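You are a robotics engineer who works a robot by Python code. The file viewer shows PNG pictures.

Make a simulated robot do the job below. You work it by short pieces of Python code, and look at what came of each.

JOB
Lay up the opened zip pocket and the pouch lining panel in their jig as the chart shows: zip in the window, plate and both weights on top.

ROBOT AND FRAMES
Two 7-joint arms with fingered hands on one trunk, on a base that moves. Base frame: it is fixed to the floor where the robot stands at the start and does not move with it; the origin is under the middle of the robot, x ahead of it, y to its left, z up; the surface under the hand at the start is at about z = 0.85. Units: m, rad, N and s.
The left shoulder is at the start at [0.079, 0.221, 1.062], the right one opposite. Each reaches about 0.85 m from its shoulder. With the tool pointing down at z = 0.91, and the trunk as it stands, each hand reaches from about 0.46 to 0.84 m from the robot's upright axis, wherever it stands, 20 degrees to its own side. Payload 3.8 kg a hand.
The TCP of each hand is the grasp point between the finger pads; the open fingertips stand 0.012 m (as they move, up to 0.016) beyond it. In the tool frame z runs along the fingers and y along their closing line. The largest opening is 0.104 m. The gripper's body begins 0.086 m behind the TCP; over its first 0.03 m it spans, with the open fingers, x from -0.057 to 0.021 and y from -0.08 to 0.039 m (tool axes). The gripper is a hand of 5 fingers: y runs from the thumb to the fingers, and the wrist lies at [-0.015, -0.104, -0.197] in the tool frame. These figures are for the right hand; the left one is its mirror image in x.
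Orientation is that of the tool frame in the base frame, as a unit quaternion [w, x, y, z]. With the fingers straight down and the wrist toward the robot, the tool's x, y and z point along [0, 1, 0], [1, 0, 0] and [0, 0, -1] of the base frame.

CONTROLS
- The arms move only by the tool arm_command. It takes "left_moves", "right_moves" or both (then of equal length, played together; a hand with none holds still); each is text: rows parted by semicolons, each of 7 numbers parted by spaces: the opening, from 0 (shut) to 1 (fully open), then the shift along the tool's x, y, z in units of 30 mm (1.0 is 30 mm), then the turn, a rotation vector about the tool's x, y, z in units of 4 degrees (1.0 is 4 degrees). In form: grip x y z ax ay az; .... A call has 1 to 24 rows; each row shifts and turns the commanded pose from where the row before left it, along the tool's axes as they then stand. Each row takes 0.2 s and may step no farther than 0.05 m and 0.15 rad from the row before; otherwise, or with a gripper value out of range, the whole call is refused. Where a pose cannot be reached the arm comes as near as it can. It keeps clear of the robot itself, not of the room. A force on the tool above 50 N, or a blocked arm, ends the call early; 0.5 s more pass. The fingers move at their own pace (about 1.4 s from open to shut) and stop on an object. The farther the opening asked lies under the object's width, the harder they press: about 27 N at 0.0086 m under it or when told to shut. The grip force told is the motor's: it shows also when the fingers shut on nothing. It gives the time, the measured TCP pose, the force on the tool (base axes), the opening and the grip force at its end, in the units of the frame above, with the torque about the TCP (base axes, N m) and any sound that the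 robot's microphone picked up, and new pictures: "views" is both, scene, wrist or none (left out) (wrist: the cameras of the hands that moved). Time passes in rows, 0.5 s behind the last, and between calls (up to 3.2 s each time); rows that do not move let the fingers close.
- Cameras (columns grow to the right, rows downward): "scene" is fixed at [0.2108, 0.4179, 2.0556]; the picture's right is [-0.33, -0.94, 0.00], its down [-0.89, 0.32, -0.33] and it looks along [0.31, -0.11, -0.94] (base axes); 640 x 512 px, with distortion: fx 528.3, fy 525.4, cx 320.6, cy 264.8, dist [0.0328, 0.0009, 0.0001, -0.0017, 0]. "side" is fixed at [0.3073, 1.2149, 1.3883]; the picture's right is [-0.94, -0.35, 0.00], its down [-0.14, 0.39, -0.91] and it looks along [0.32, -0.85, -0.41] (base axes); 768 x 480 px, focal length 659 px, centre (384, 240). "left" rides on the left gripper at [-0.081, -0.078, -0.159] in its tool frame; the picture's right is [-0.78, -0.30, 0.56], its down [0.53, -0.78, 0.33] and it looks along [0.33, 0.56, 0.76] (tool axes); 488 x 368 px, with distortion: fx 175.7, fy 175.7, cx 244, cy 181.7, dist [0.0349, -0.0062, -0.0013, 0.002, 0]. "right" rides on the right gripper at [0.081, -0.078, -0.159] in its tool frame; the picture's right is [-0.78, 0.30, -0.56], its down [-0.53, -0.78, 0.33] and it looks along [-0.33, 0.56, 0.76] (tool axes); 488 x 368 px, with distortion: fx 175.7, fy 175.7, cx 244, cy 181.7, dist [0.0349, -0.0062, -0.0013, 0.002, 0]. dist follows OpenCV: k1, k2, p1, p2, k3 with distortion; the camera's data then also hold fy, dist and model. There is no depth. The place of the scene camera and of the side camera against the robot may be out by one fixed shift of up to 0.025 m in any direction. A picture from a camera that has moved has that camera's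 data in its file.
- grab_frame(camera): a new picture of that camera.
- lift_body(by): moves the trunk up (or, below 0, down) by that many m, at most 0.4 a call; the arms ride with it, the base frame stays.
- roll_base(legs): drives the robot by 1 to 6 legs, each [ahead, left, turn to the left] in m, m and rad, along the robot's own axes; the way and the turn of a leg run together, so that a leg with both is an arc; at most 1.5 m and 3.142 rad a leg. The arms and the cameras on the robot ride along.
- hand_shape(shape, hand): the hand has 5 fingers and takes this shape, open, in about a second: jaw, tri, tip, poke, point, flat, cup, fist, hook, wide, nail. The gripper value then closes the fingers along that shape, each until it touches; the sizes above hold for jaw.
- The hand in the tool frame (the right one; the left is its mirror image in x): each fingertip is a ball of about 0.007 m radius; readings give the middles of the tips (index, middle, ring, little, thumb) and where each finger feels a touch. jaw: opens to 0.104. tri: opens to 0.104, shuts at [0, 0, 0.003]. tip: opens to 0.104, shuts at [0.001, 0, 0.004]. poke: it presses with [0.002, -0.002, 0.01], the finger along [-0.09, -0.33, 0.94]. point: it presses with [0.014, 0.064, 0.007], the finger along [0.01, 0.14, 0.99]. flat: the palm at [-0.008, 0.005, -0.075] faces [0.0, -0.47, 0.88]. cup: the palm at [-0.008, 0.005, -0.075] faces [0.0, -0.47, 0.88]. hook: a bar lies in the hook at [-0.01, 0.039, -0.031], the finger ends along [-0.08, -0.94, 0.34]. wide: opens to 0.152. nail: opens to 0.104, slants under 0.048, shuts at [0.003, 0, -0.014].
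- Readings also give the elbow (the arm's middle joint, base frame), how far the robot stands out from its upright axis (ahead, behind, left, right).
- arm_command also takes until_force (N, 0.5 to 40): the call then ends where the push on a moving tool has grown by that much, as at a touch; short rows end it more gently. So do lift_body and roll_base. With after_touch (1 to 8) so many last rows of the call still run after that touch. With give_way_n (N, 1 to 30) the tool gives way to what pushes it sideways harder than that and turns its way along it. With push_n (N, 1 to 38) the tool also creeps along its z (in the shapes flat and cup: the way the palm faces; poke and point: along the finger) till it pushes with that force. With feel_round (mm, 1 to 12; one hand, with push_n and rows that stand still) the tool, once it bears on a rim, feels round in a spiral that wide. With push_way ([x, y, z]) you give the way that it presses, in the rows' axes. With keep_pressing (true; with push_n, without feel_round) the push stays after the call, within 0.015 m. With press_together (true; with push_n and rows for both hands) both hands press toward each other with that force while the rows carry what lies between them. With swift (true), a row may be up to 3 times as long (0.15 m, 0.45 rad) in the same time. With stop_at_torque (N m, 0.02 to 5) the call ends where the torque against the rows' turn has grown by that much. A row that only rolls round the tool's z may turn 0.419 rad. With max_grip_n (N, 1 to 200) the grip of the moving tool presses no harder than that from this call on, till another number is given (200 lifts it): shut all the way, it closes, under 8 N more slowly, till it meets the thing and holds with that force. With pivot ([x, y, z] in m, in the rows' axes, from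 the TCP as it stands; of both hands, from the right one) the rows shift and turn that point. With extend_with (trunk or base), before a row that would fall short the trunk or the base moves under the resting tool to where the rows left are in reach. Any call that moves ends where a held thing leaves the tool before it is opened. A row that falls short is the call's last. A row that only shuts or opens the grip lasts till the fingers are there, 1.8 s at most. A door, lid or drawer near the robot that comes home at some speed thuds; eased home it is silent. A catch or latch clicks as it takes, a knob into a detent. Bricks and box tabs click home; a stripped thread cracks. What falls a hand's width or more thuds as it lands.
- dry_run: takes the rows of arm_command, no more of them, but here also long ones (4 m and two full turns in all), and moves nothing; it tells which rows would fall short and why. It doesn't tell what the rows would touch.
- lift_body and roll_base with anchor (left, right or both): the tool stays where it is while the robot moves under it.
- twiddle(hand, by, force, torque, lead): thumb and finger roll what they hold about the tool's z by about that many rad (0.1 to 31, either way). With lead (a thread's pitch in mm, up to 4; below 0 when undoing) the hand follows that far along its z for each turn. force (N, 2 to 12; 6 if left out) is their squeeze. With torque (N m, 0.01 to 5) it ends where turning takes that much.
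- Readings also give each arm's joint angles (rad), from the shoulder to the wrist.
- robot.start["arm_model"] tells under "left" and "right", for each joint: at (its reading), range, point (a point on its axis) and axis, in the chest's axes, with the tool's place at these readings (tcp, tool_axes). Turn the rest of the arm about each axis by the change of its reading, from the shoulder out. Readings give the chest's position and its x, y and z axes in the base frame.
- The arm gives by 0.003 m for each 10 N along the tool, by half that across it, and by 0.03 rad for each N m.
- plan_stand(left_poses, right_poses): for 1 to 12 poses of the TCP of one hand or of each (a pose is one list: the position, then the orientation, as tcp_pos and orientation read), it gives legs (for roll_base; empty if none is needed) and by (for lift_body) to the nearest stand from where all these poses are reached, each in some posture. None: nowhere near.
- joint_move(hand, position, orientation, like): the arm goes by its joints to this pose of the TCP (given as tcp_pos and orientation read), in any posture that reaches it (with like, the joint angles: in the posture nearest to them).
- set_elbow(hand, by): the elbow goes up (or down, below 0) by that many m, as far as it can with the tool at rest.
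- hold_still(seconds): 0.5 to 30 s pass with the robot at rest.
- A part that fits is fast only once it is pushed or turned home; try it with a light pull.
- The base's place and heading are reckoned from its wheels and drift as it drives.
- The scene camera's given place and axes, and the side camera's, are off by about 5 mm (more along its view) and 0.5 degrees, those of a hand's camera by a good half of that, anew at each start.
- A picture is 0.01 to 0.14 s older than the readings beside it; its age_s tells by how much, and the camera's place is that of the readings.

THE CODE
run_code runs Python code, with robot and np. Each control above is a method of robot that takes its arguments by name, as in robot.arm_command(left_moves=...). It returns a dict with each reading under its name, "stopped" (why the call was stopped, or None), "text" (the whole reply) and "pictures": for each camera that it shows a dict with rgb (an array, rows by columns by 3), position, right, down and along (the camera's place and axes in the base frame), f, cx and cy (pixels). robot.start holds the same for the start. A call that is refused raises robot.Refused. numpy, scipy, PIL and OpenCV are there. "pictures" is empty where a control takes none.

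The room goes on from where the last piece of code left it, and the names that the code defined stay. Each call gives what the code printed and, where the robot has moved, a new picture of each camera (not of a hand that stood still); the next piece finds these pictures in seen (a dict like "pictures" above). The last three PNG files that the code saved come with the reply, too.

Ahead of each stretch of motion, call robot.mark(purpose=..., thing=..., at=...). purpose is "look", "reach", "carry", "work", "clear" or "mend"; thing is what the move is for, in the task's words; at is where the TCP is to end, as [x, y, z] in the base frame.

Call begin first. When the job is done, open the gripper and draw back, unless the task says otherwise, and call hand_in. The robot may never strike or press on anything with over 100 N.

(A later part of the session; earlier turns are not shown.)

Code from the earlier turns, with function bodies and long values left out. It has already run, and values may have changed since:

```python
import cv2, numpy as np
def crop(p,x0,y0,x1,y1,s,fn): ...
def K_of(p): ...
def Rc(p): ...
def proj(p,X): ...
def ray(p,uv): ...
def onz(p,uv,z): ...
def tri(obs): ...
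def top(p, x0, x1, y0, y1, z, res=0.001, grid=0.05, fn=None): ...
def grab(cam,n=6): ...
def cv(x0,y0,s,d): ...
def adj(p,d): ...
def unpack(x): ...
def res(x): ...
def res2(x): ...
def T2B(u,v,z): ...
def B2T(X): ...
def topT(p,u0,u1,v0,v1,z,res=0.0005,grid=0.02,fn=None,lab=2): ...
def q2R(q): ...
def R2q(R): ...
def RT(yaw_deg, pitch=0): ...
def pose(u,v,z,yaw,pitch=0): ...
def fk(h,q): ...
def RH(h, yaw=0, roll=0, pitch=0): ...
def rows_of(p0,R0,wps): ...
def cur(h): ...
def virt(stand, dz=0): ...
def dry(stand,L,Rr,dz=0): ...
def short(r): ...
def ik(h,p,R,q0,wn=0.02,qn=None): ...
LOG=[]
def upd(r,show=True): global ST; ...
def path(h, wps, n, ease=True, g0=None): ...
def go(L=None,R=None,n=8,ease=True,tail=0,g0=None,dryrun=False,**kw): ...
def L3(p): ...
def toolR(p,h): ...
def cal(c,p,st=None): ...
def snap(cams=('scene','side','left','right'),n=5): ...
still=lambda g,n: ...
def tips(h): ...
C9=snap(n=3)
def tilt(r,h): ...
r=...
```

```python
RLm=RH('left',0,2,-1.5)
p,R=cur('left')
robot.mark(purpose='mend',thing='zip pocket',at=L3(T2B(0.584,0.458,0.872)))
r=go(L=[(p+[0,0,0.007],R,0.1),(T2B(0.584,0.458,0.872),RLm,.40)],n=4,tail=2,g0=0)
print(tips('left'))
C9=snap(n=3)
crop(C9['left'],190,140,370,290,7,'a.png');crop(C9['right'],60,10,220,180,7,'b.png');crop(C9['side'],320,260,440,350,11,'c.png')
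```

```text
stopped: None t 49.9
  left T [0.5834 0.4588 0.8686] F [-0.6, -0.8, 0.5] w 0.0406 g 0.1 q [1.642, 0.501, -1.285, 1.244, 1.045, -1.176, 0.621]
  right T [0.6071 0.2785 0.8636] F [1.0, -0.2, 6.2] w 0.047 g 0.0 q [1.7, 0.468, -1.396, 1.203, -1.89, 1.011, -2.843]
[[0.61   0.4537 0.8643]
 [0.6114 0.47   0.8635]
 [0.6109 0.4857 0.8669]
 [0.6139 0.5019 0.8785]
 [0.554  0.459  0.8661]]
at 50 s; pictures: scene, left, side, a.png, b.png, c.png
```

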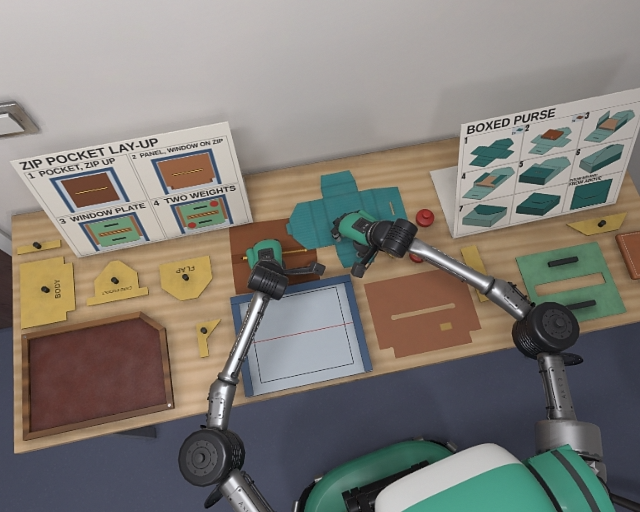

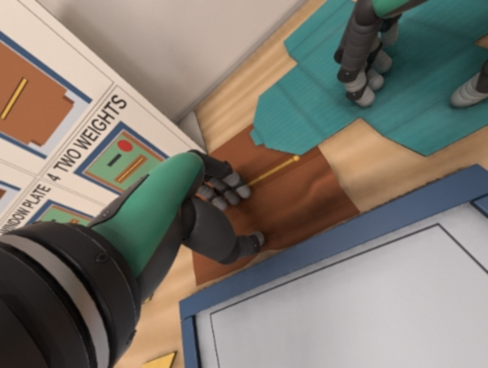

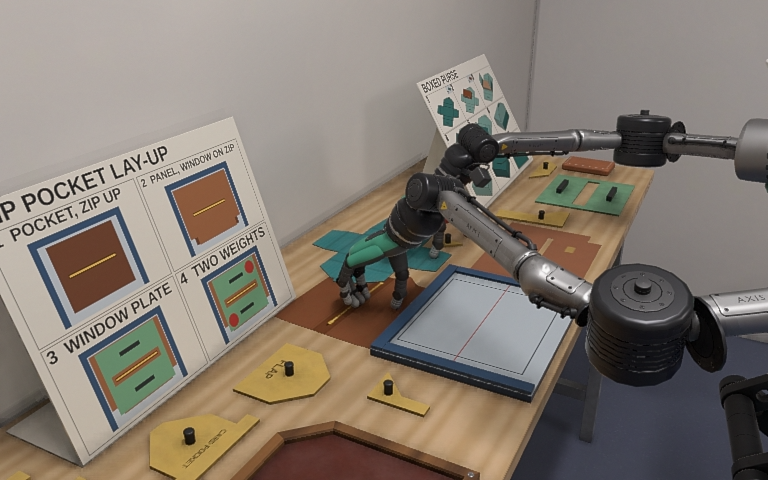

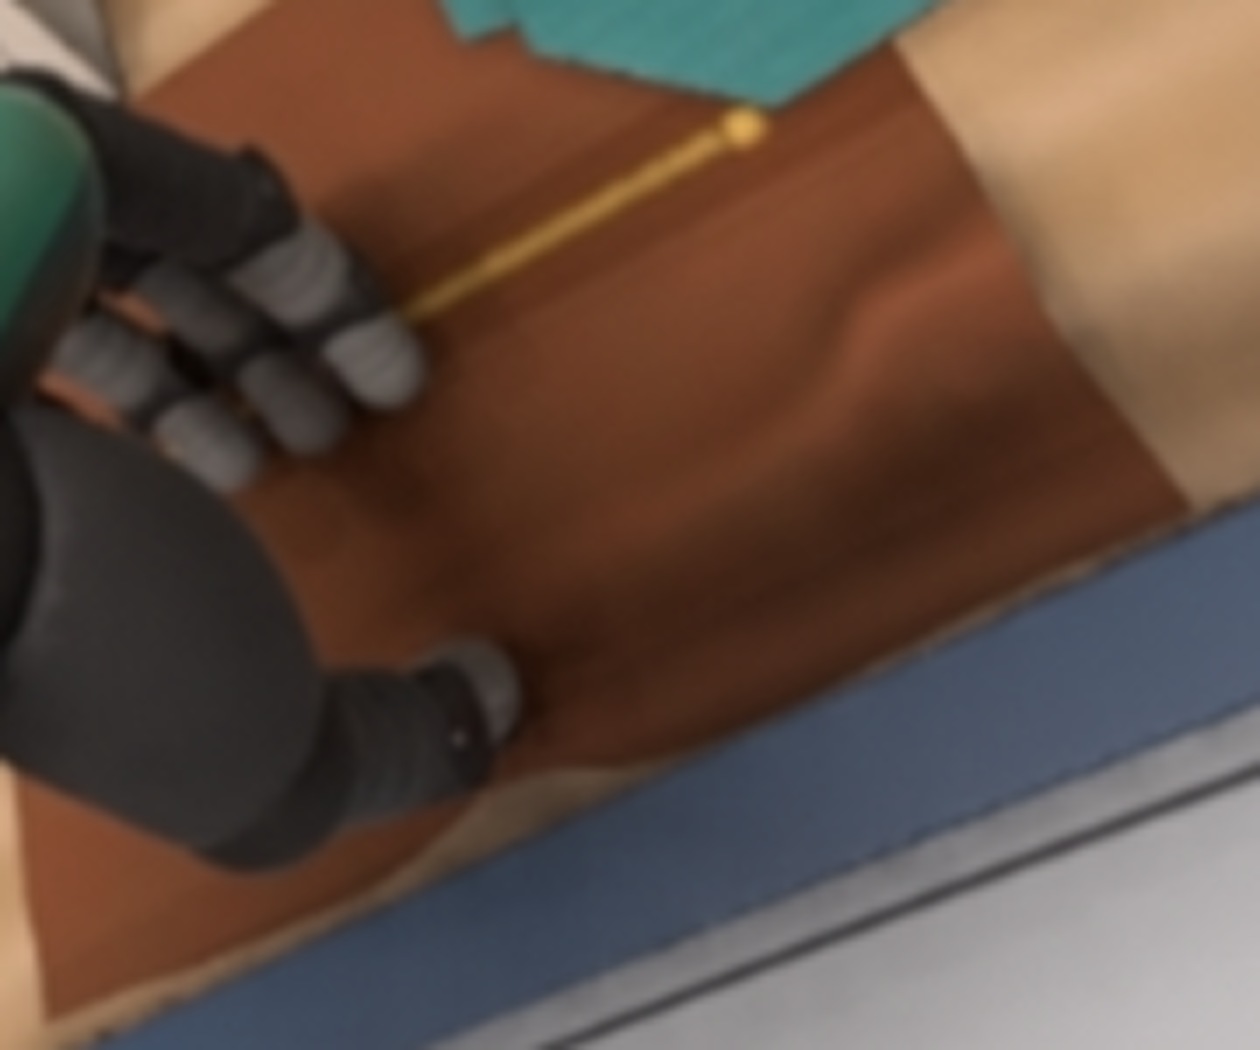

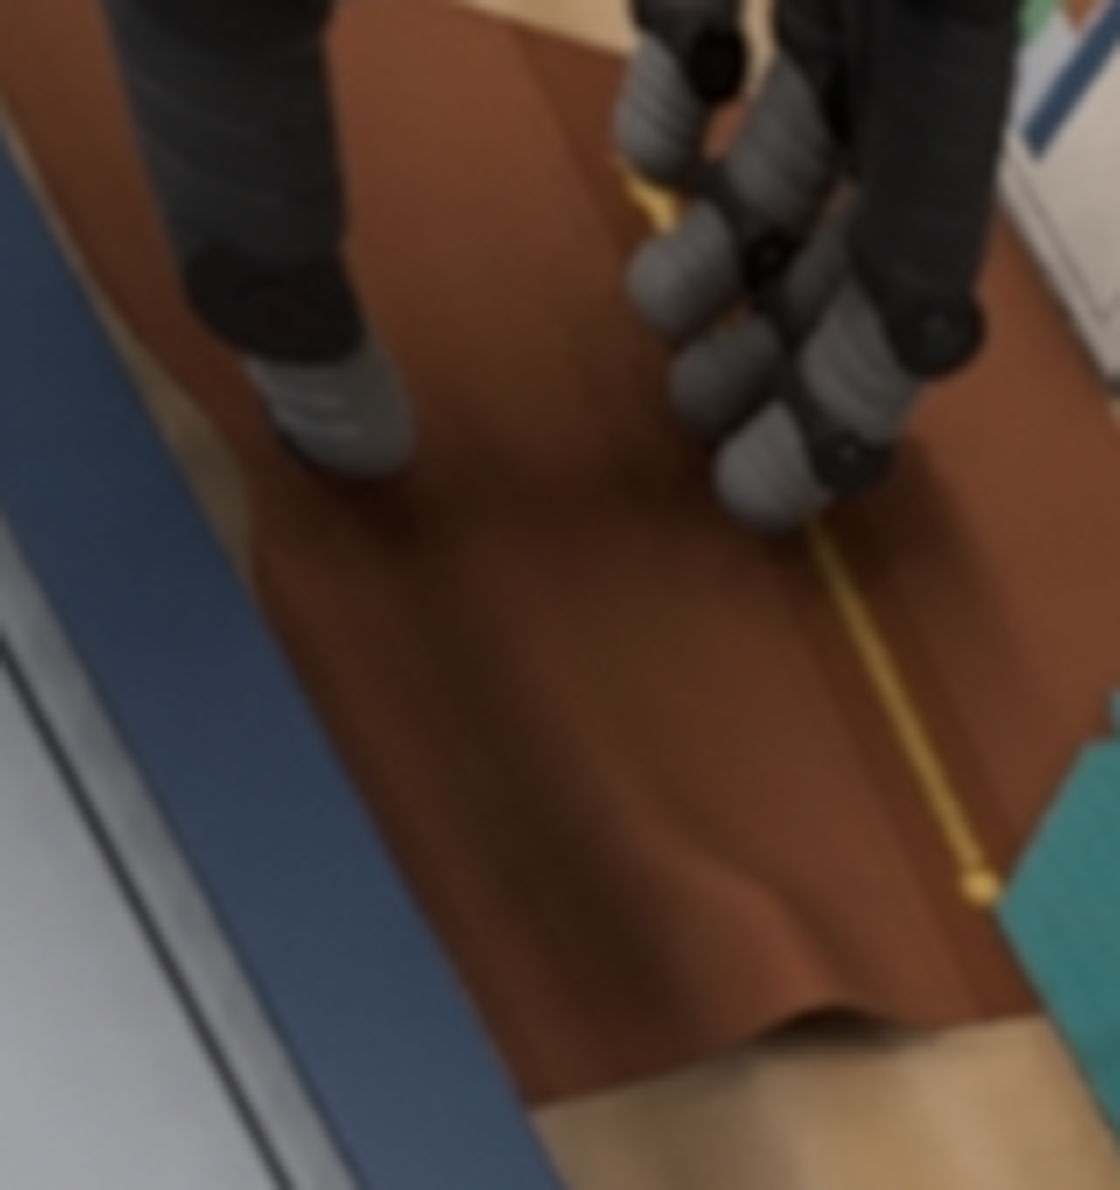

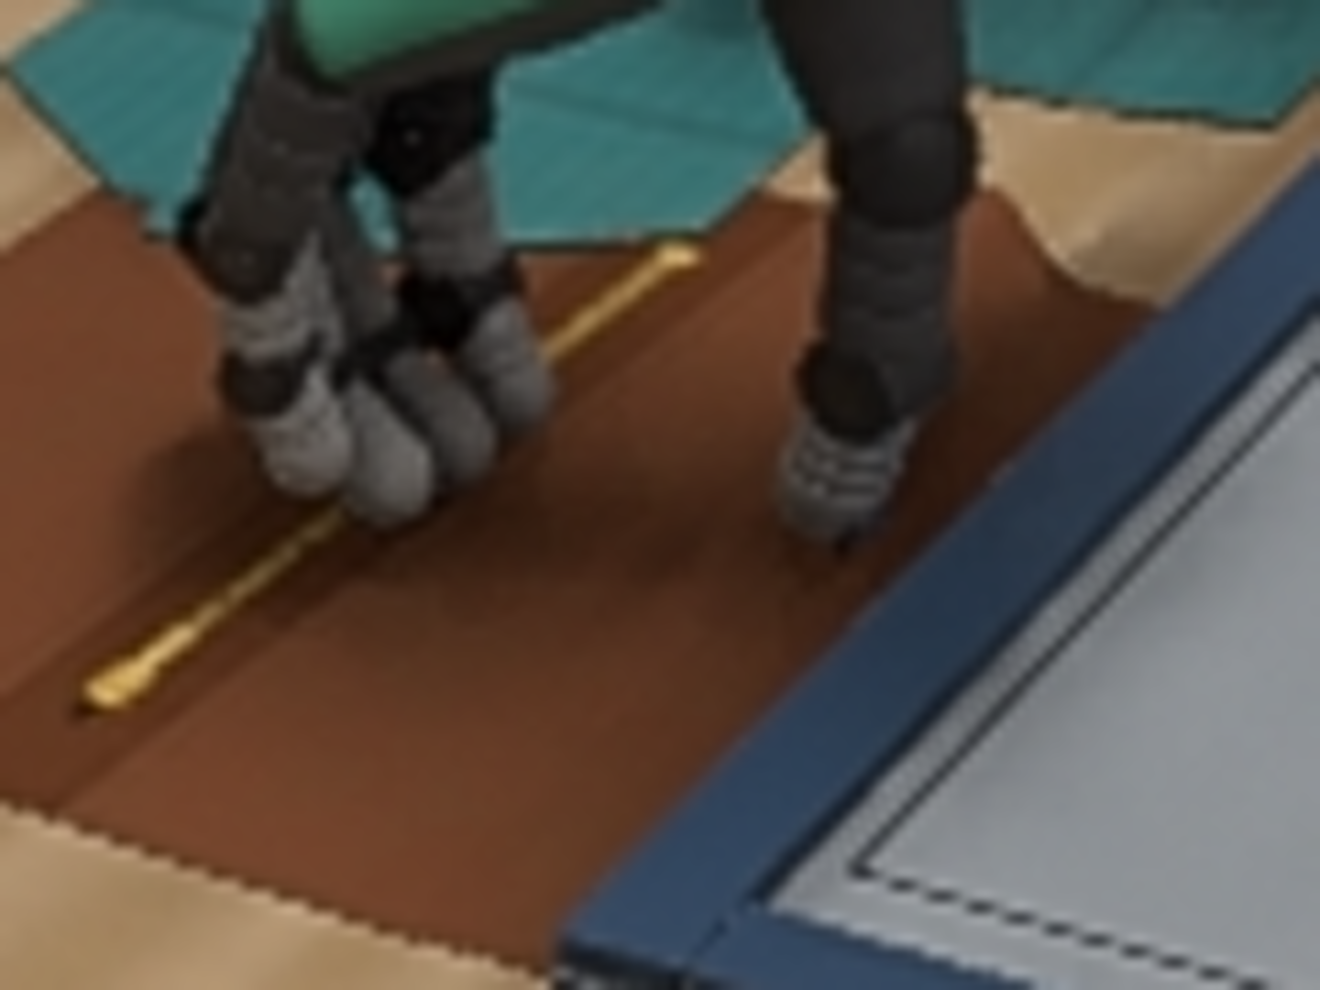

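```python
robot.mark(purpose='mend',thing='zip pocket',at=L3(T2B(0.584,0.458,0.8625)))
r=upd(robot.arm_command(left_moves=still(.40,7),push_n=8))
print(tilt(r,'left'));print(tips('left'))
```

```text
stopped: None t 51.8
  left T [0.5852 0.4576 0.8638] F [0.8, 0.8, 8.5] w 0.0421 g 0.1 q [1.628, 0.501, -1.286, 1.248, 1.028, -1.157, 0.63]
  right T [0.6061 0.2796 0.8649] F [0.7, -0.7, 8.5] w 0.0462 g 0.1 q [1.698, 0.466, -1.396, 1.201, -1.89, 1.011, -2.843]
pitch -0.76 roll -2.08 F [ 0.6  0.6 -8.5] Tx -0.24 Ty 0.11 w 0.042 z 0.8638 touch None
[[0.6142 0.4502 0.8597]
 [0.6121 0.4682 0.8588]
 [0.6127 0.4844 0.8626]
 [0.6155 0.5007 0.8742]
 [0.5558 0.4577 0.8608]]
at 52 s; pictures: scene, left, side
```

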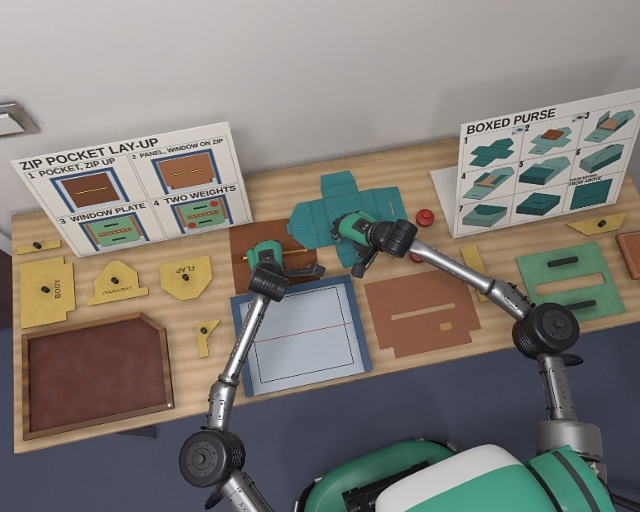

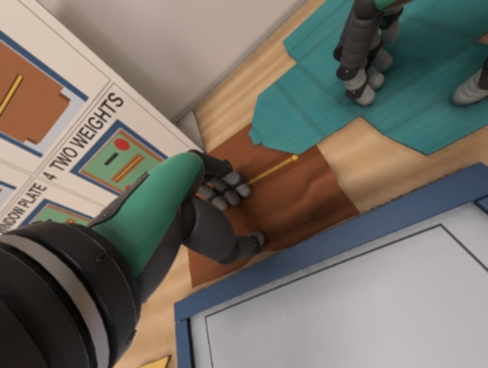

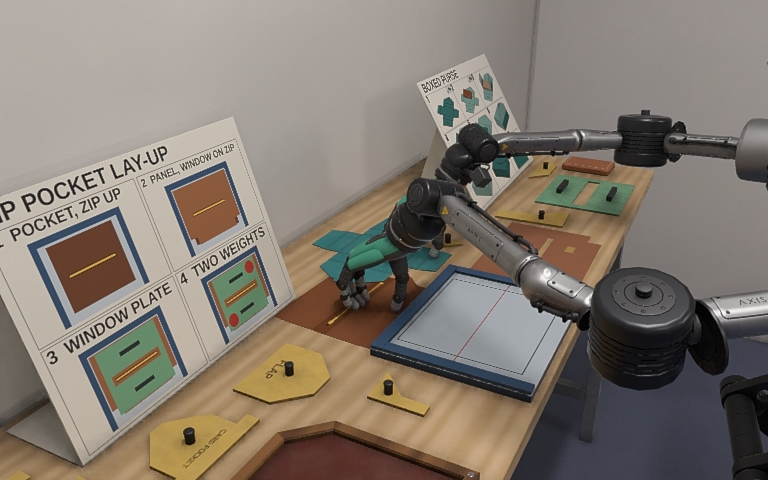

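```python
mv='0.40 0 0 0 -0.125 0 0; 0.40 0 0 0 0 0 0; '+'; '.join(['0 0 0.05 0 0 0 0']*7)+'; '+still(0,3)
r=upd(robot.arm_command(left_moves=mv,push_n=9))
print(tilt(r,'left'));print(tips('left'),r['left_fingertips'])
C9=snap(n=3)
crop(C9['left'],190,140,370,290,7,'a.png');crop(C9['right'],60,10,220,180,7,'b.png');crop(C9['side'],270,250,440,360,8,'c.png')
```

```text
stopped: None t 54.7
  left T [0.595  0.4562 0.8622] F [-0.8, -1.0, 8.6] w 0.0 g 27.3 q [1.635, 0.466, -1.281, 1.183, 1.035, -1.148, 0.597]
  right T [0.6059 0.2791 0.8646] F [2.7, 0.6, 6.8] w 0.047 g 0.1 q [1.698, 0.469, -1.396, 1.204, -1.892, 1.009, -2.841]
pitch -0.93 roll -1.93 F [-1.4 -0.8 -8.5] Tx -0.00 Ty -0.03 w 0.000 z 0.8622 touch None
[[0.5985 0.4497 0.857 ]
 [0.5982 0.4675 0.8574]
 [0.5952 0.4843 0.8609]
 [0.5973 0.4997 0.8728]
 [0.5868 0.4549 0.8588]] [[-0.0063, 0.0036, 0.0054], [0.0114, 0.0032, 0.0044], [0.0281, 0.0001, 0.0004], [0.0431, 0.002, -0.0121], [-0.0012, -0.0082, 0.0036]]
at 55 s; pictures: scene, left, side, a.png, b.png, c.png
```

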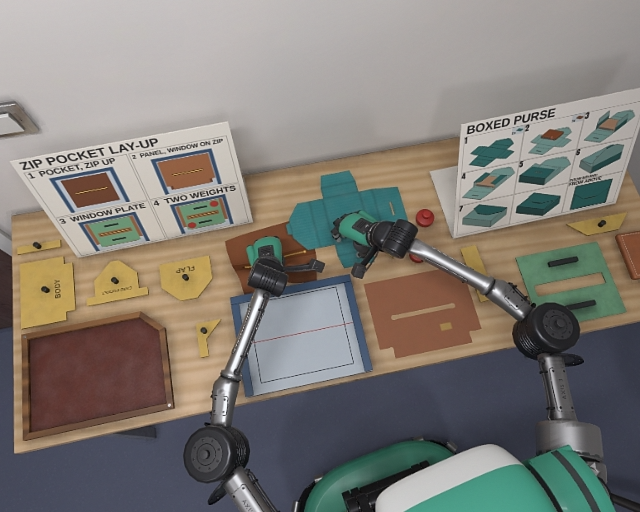

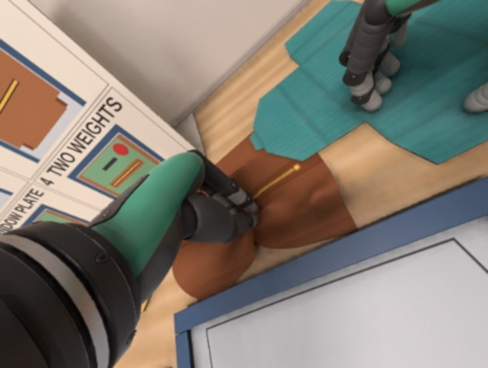

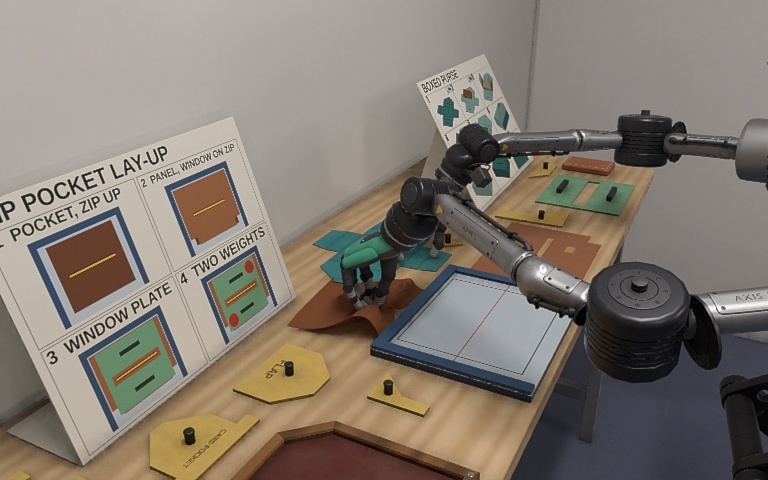

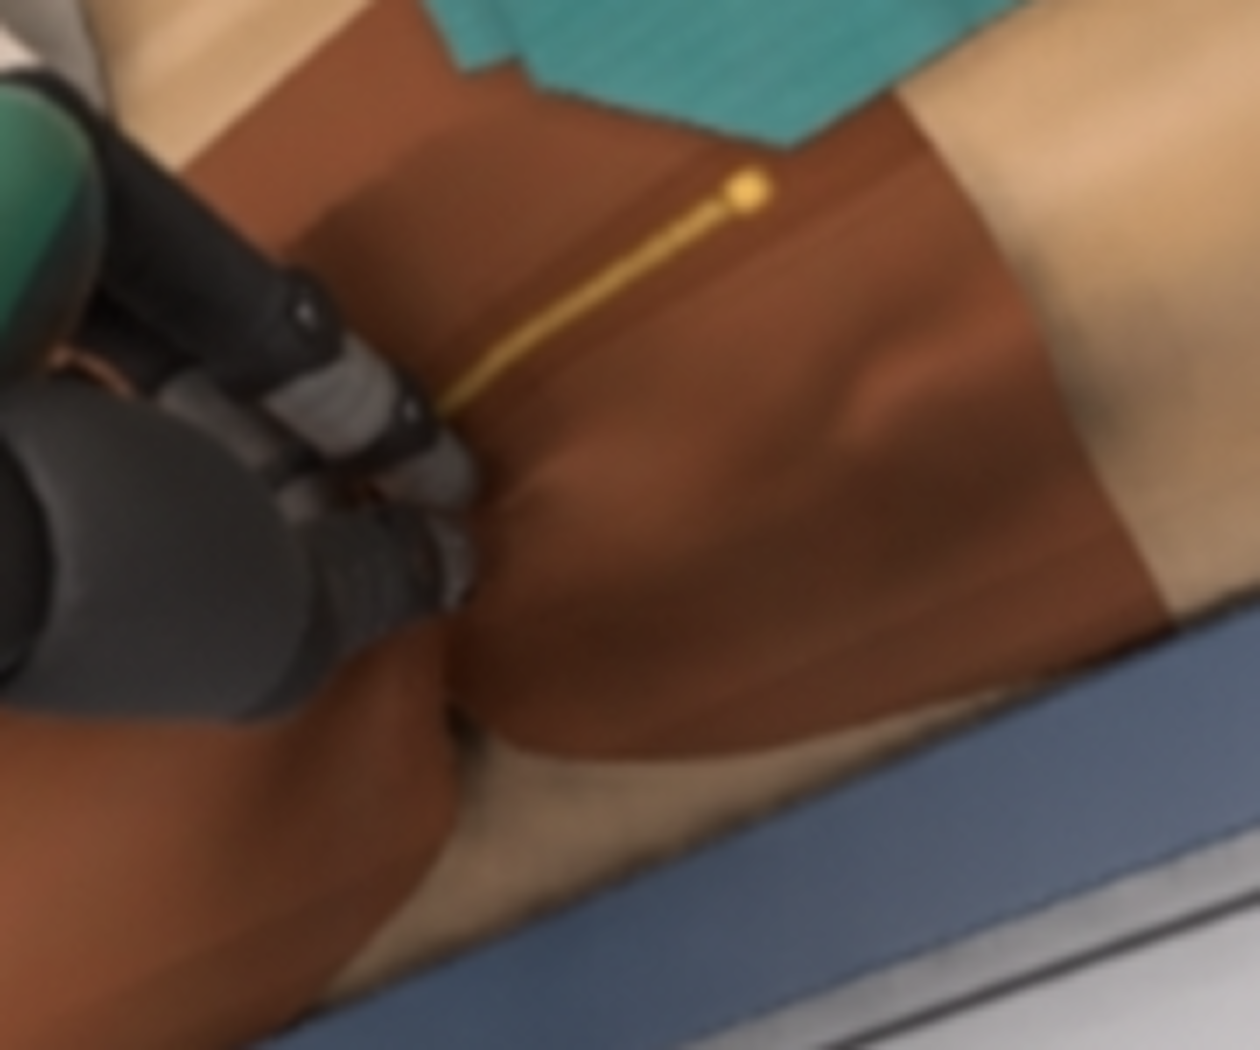

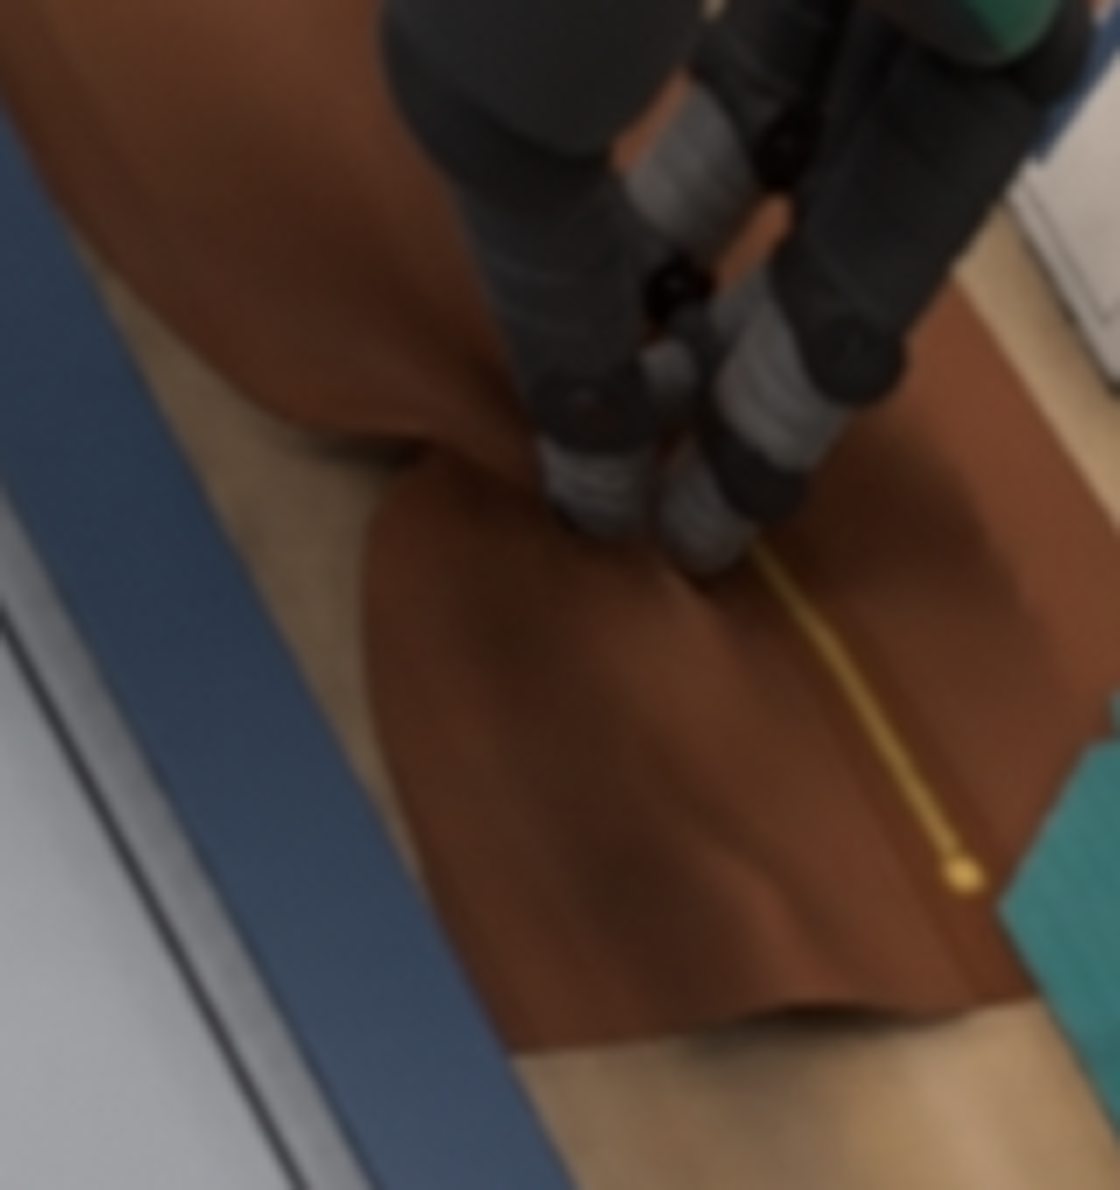

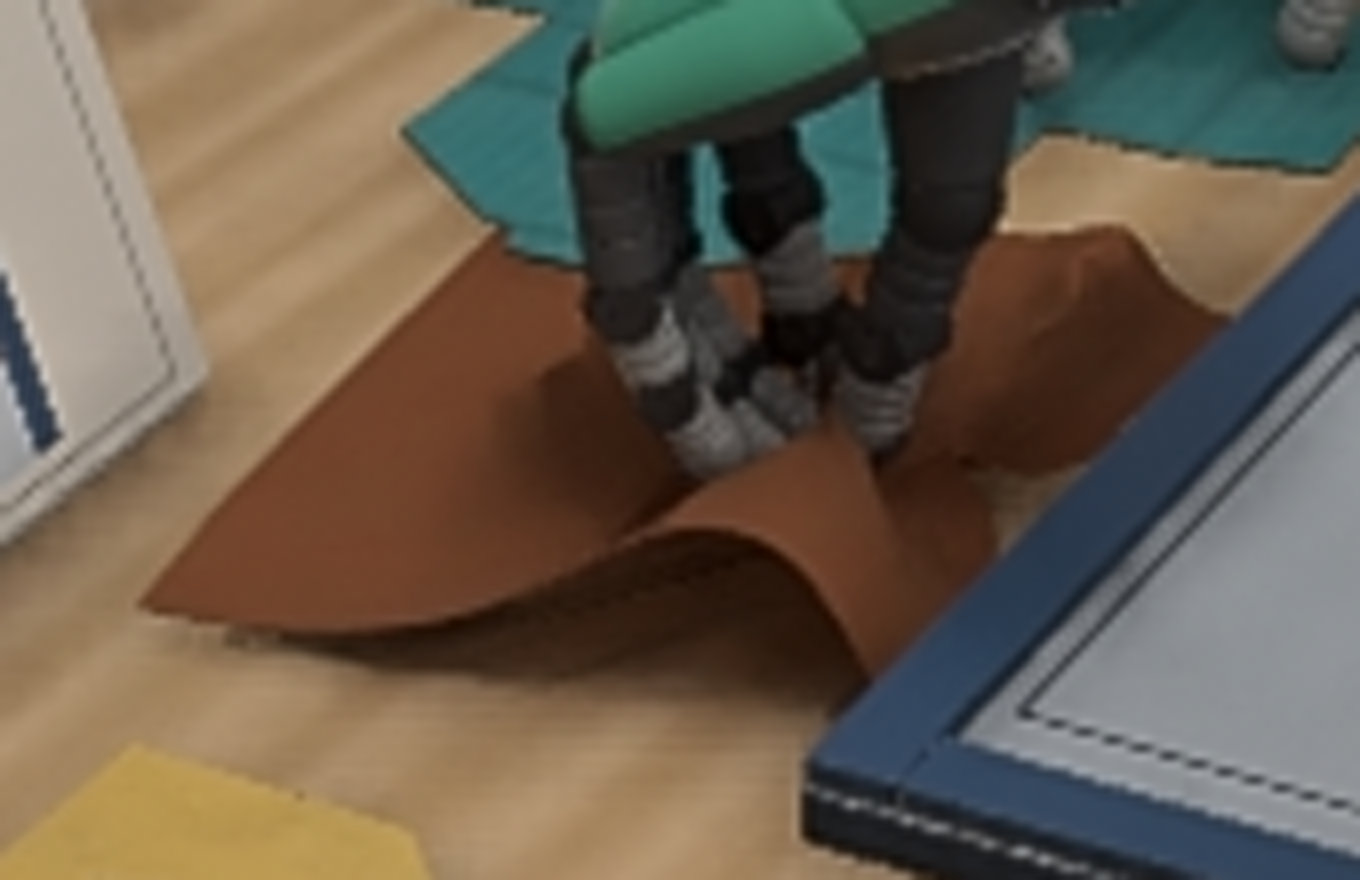

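```python
p,R=cur('left')
tg=T2B(0.578,0.455,0.905)
robot.mark(purpose='carry',thing='zip pocket',at=L3(tg))
r=go(L=[(p+[0,0,0.02],R,0),(tg,R,0)],n=6)
print(r['left_fingertips'])
C10=snap(n=3)
crop(C10['left'],160,100,400,320,5,'a.png');crop(C10['right'],0,0,260,220,5,'b.png');crop(C10['side'],270,230,460,370,7,'c.png')
```

```text
stopped: None t 57.4
  left T [0.5777 0.4583 0.8997] F [-0.6, -0.1, 0.4] w 0.0 g 26.4 q [1.674, 0.51, -1.246, 1.279, 1.052, -1.243, 0.623]
  right T [0.6064 0.2795 0.8647] F [0.3, 0.4, 6.7] w 0.0466 g 0.0 q [1.7, 0.468, -1.396, 1.203, -1.89, 1.012, -2.843]
[[-0.0067, 0.0048, 0.0051], [0.0109, 0.0019, 0.0029], [0.0281, 0.0001, 0.0004], [0.0431, 0.002, -0.0121], [-0.0013, -0.0063, 0.0035]]
at 58 s; pictures: scene, left, side, a.png, b.png, c.png
```

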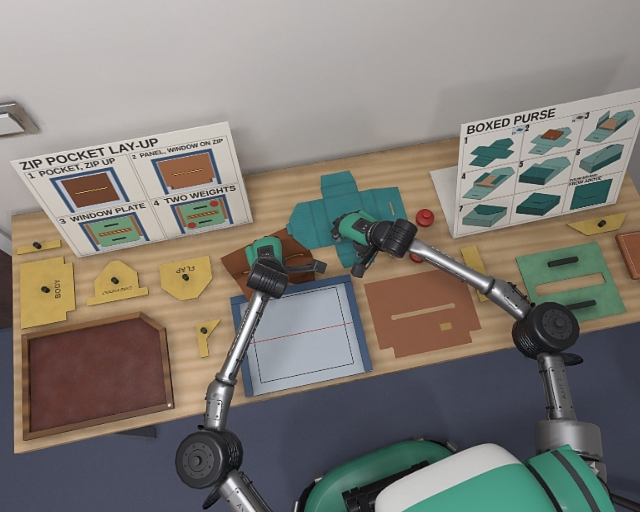

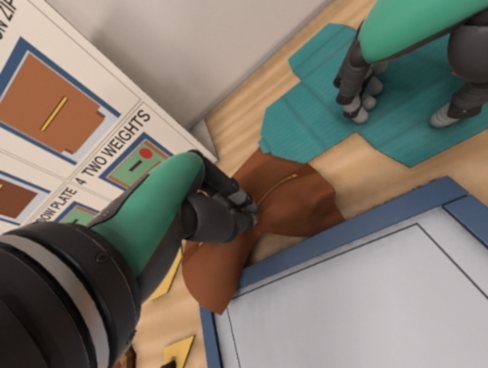

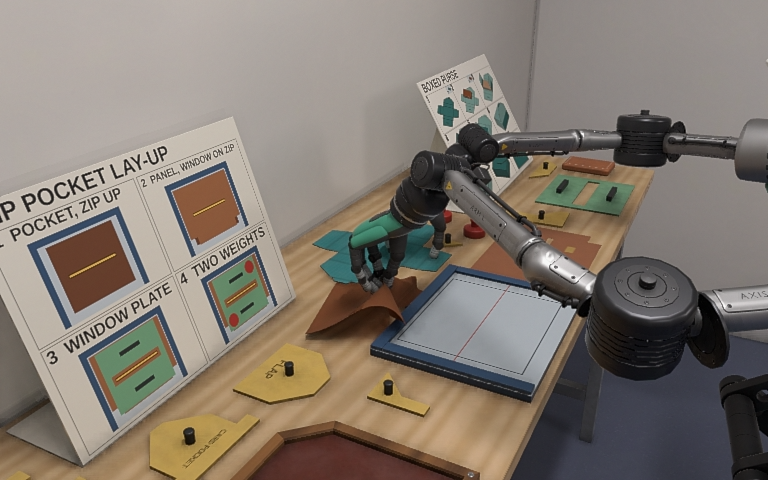

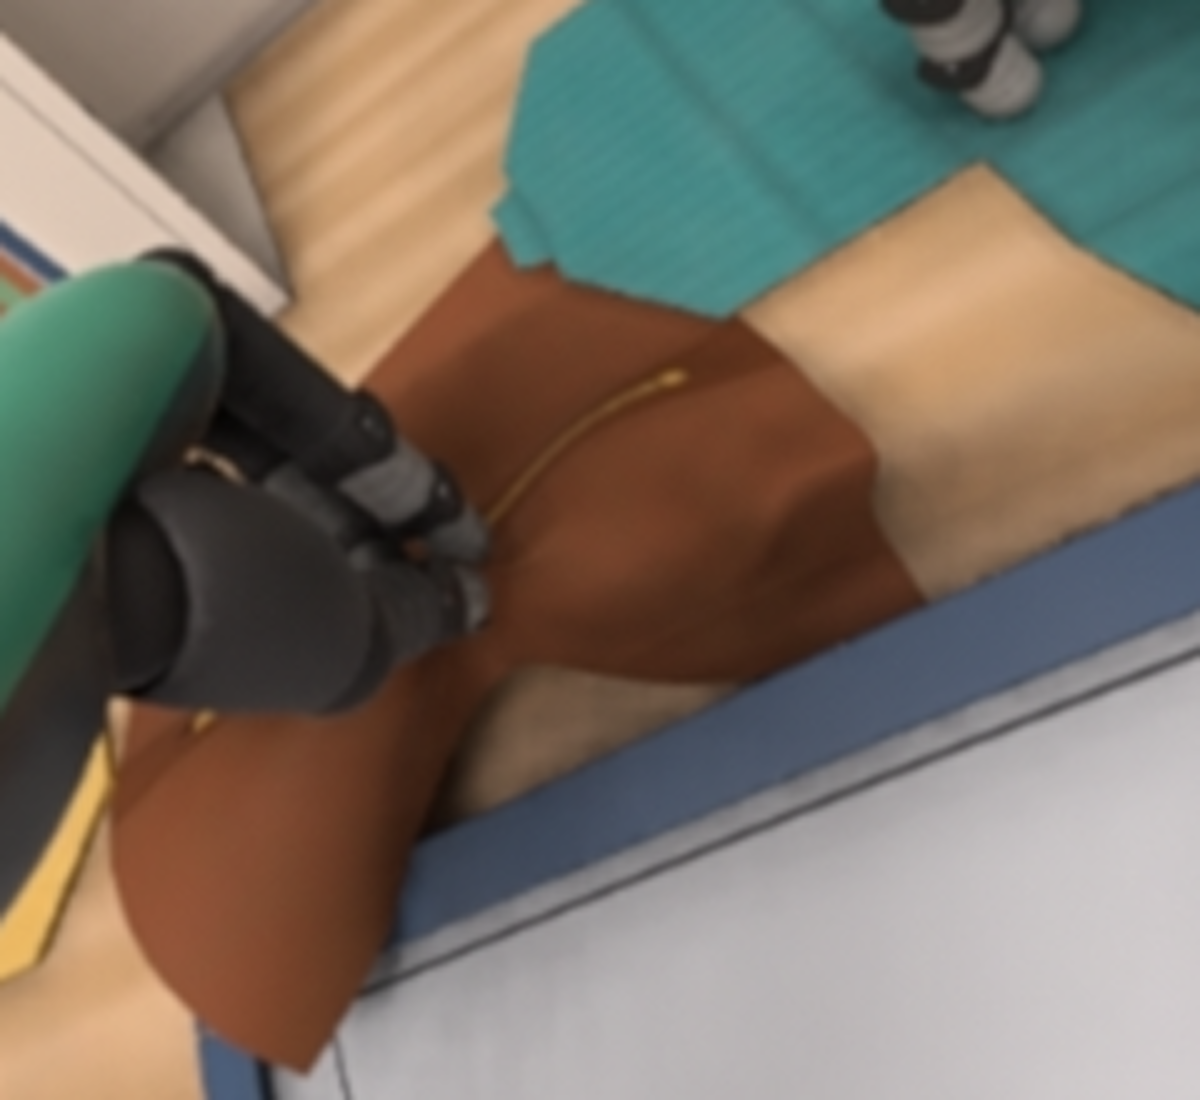

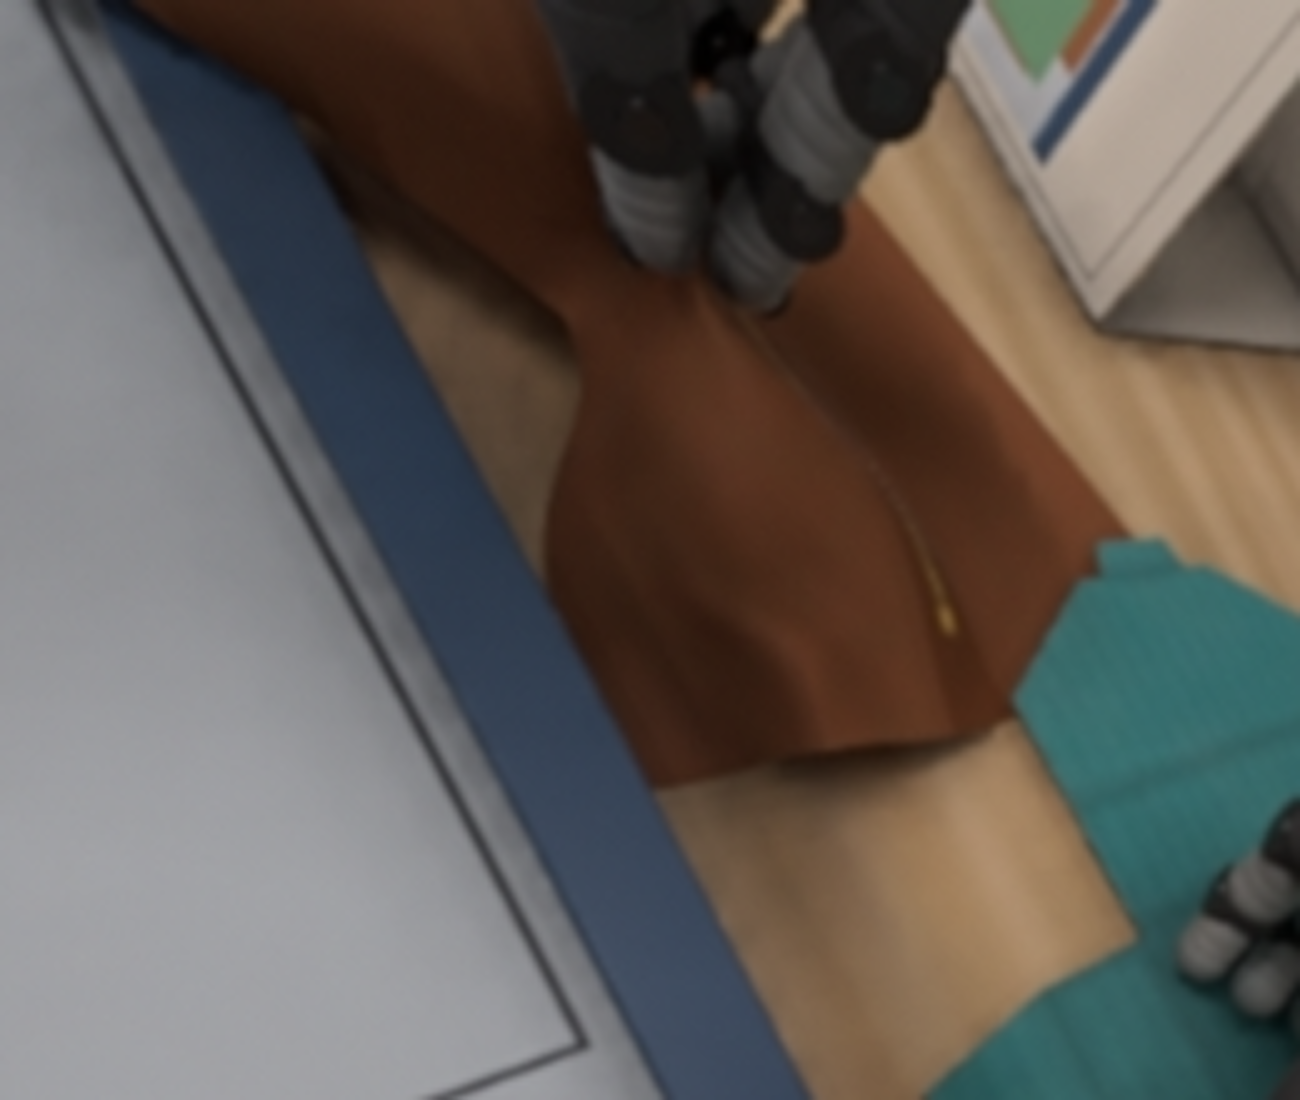

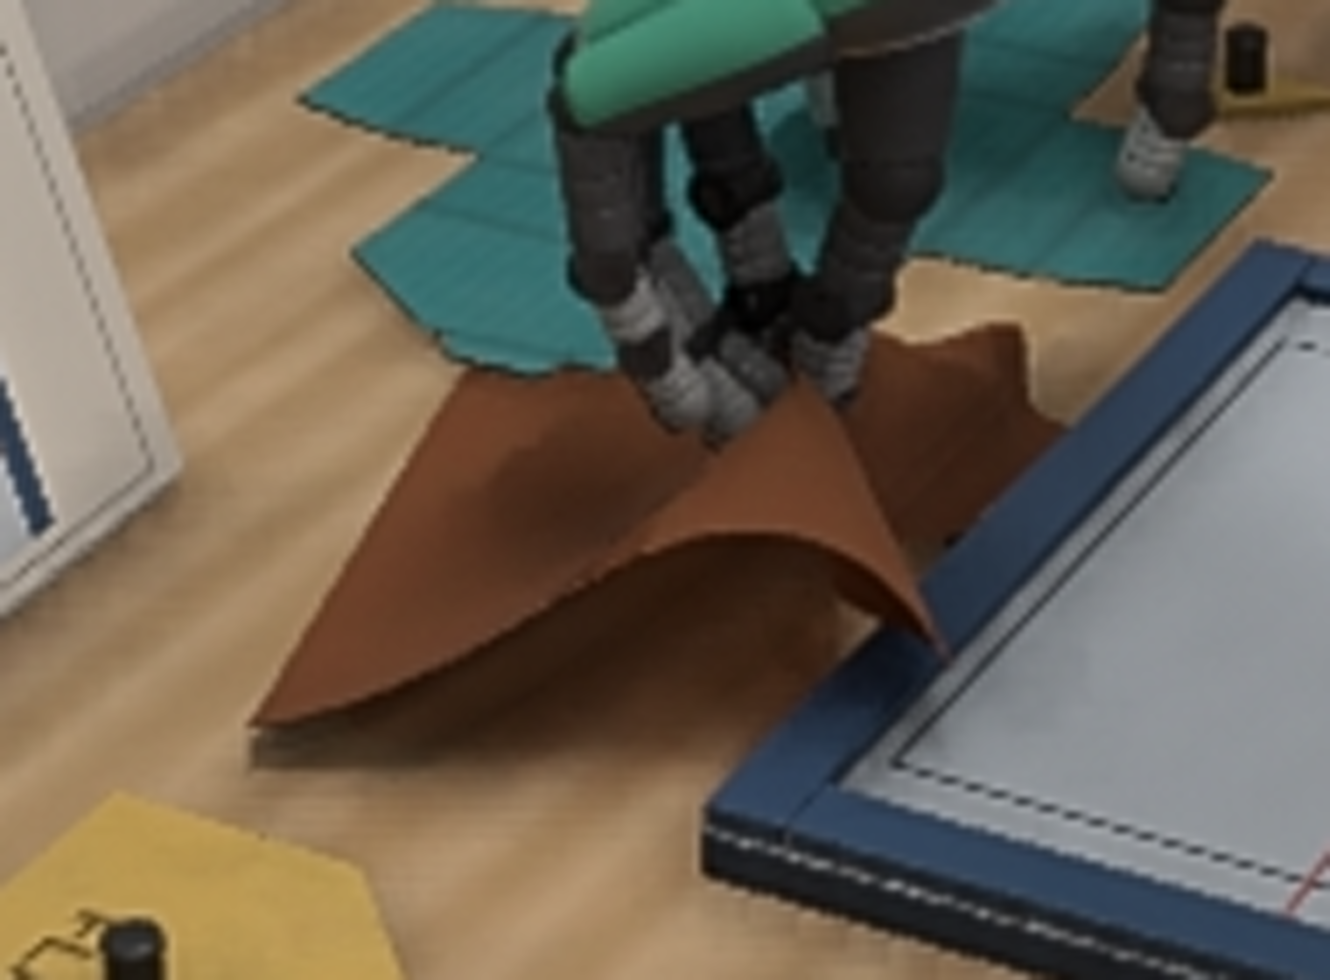

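```python
r=upd(robot.arm_command(right_moves=still(.45,2),push_n=4,keep_pressing=True))
p,R=cur('left')
tg=T2B(0.535,0.485,0.950)
robot.mark(purpose='carry',thing='zip pocket',at=L3(tg))
r=go(L=[(T2B(0.565,0.478,0.932),R,0),(tg,R,0)],n=10)
print(r['left_fingertips'])
C10=snap(n=3)
crop(C10['left'],160,100,400,320,5,'a.png');crop(C10['right'],0,0,260,220,5,'b.png');crop(C10['side'],280,220,490,380,7,'c.png')
```

```text
stopped: None t 58.1
  left T [0.5778 0.4582 0.8994] F [0.8, -0.4, 0.0] w 0.0 g 27.4 q [1.674, 0.51, -1.246, 1.279, 1.052, -1.243, 0.623]
  right T [0.6065 0.2791 0.8645] F [-0.1, 0.0, 4.6] w 0.047 g 0.0 q [1.7, 0.469, -1.396, 1.206, -1.89, 1.012, -2.841]
stopped: None t 60.7
  left T [0.5352 0.4857 0.9492] F [0.2, -0.3, -0.3] w 0.0 g 27.4 q [1.733, 0.672, -1.213, 1.489, 1.131, -1.349, 0.648]
  right T [0.6062 0.2795 0.8645] F [-0.4, -0.8, 3.8] w 0.0471 g 0.0 q [1.703, 0.471, -1.395, 1.21, -1.892, 1.014, -2.84]
[[-0.0067, 0.0048, 0.0051], [0.0109, 0.0019, 0.0029], [0.0281, 0.0001, 0.0004], [0.0431, 0.002, -0.0121], [-0.0013, -0.0063, 0.0035]]
at 61 s; pictures: scene, left, side, a.png, b.png, c.png
```

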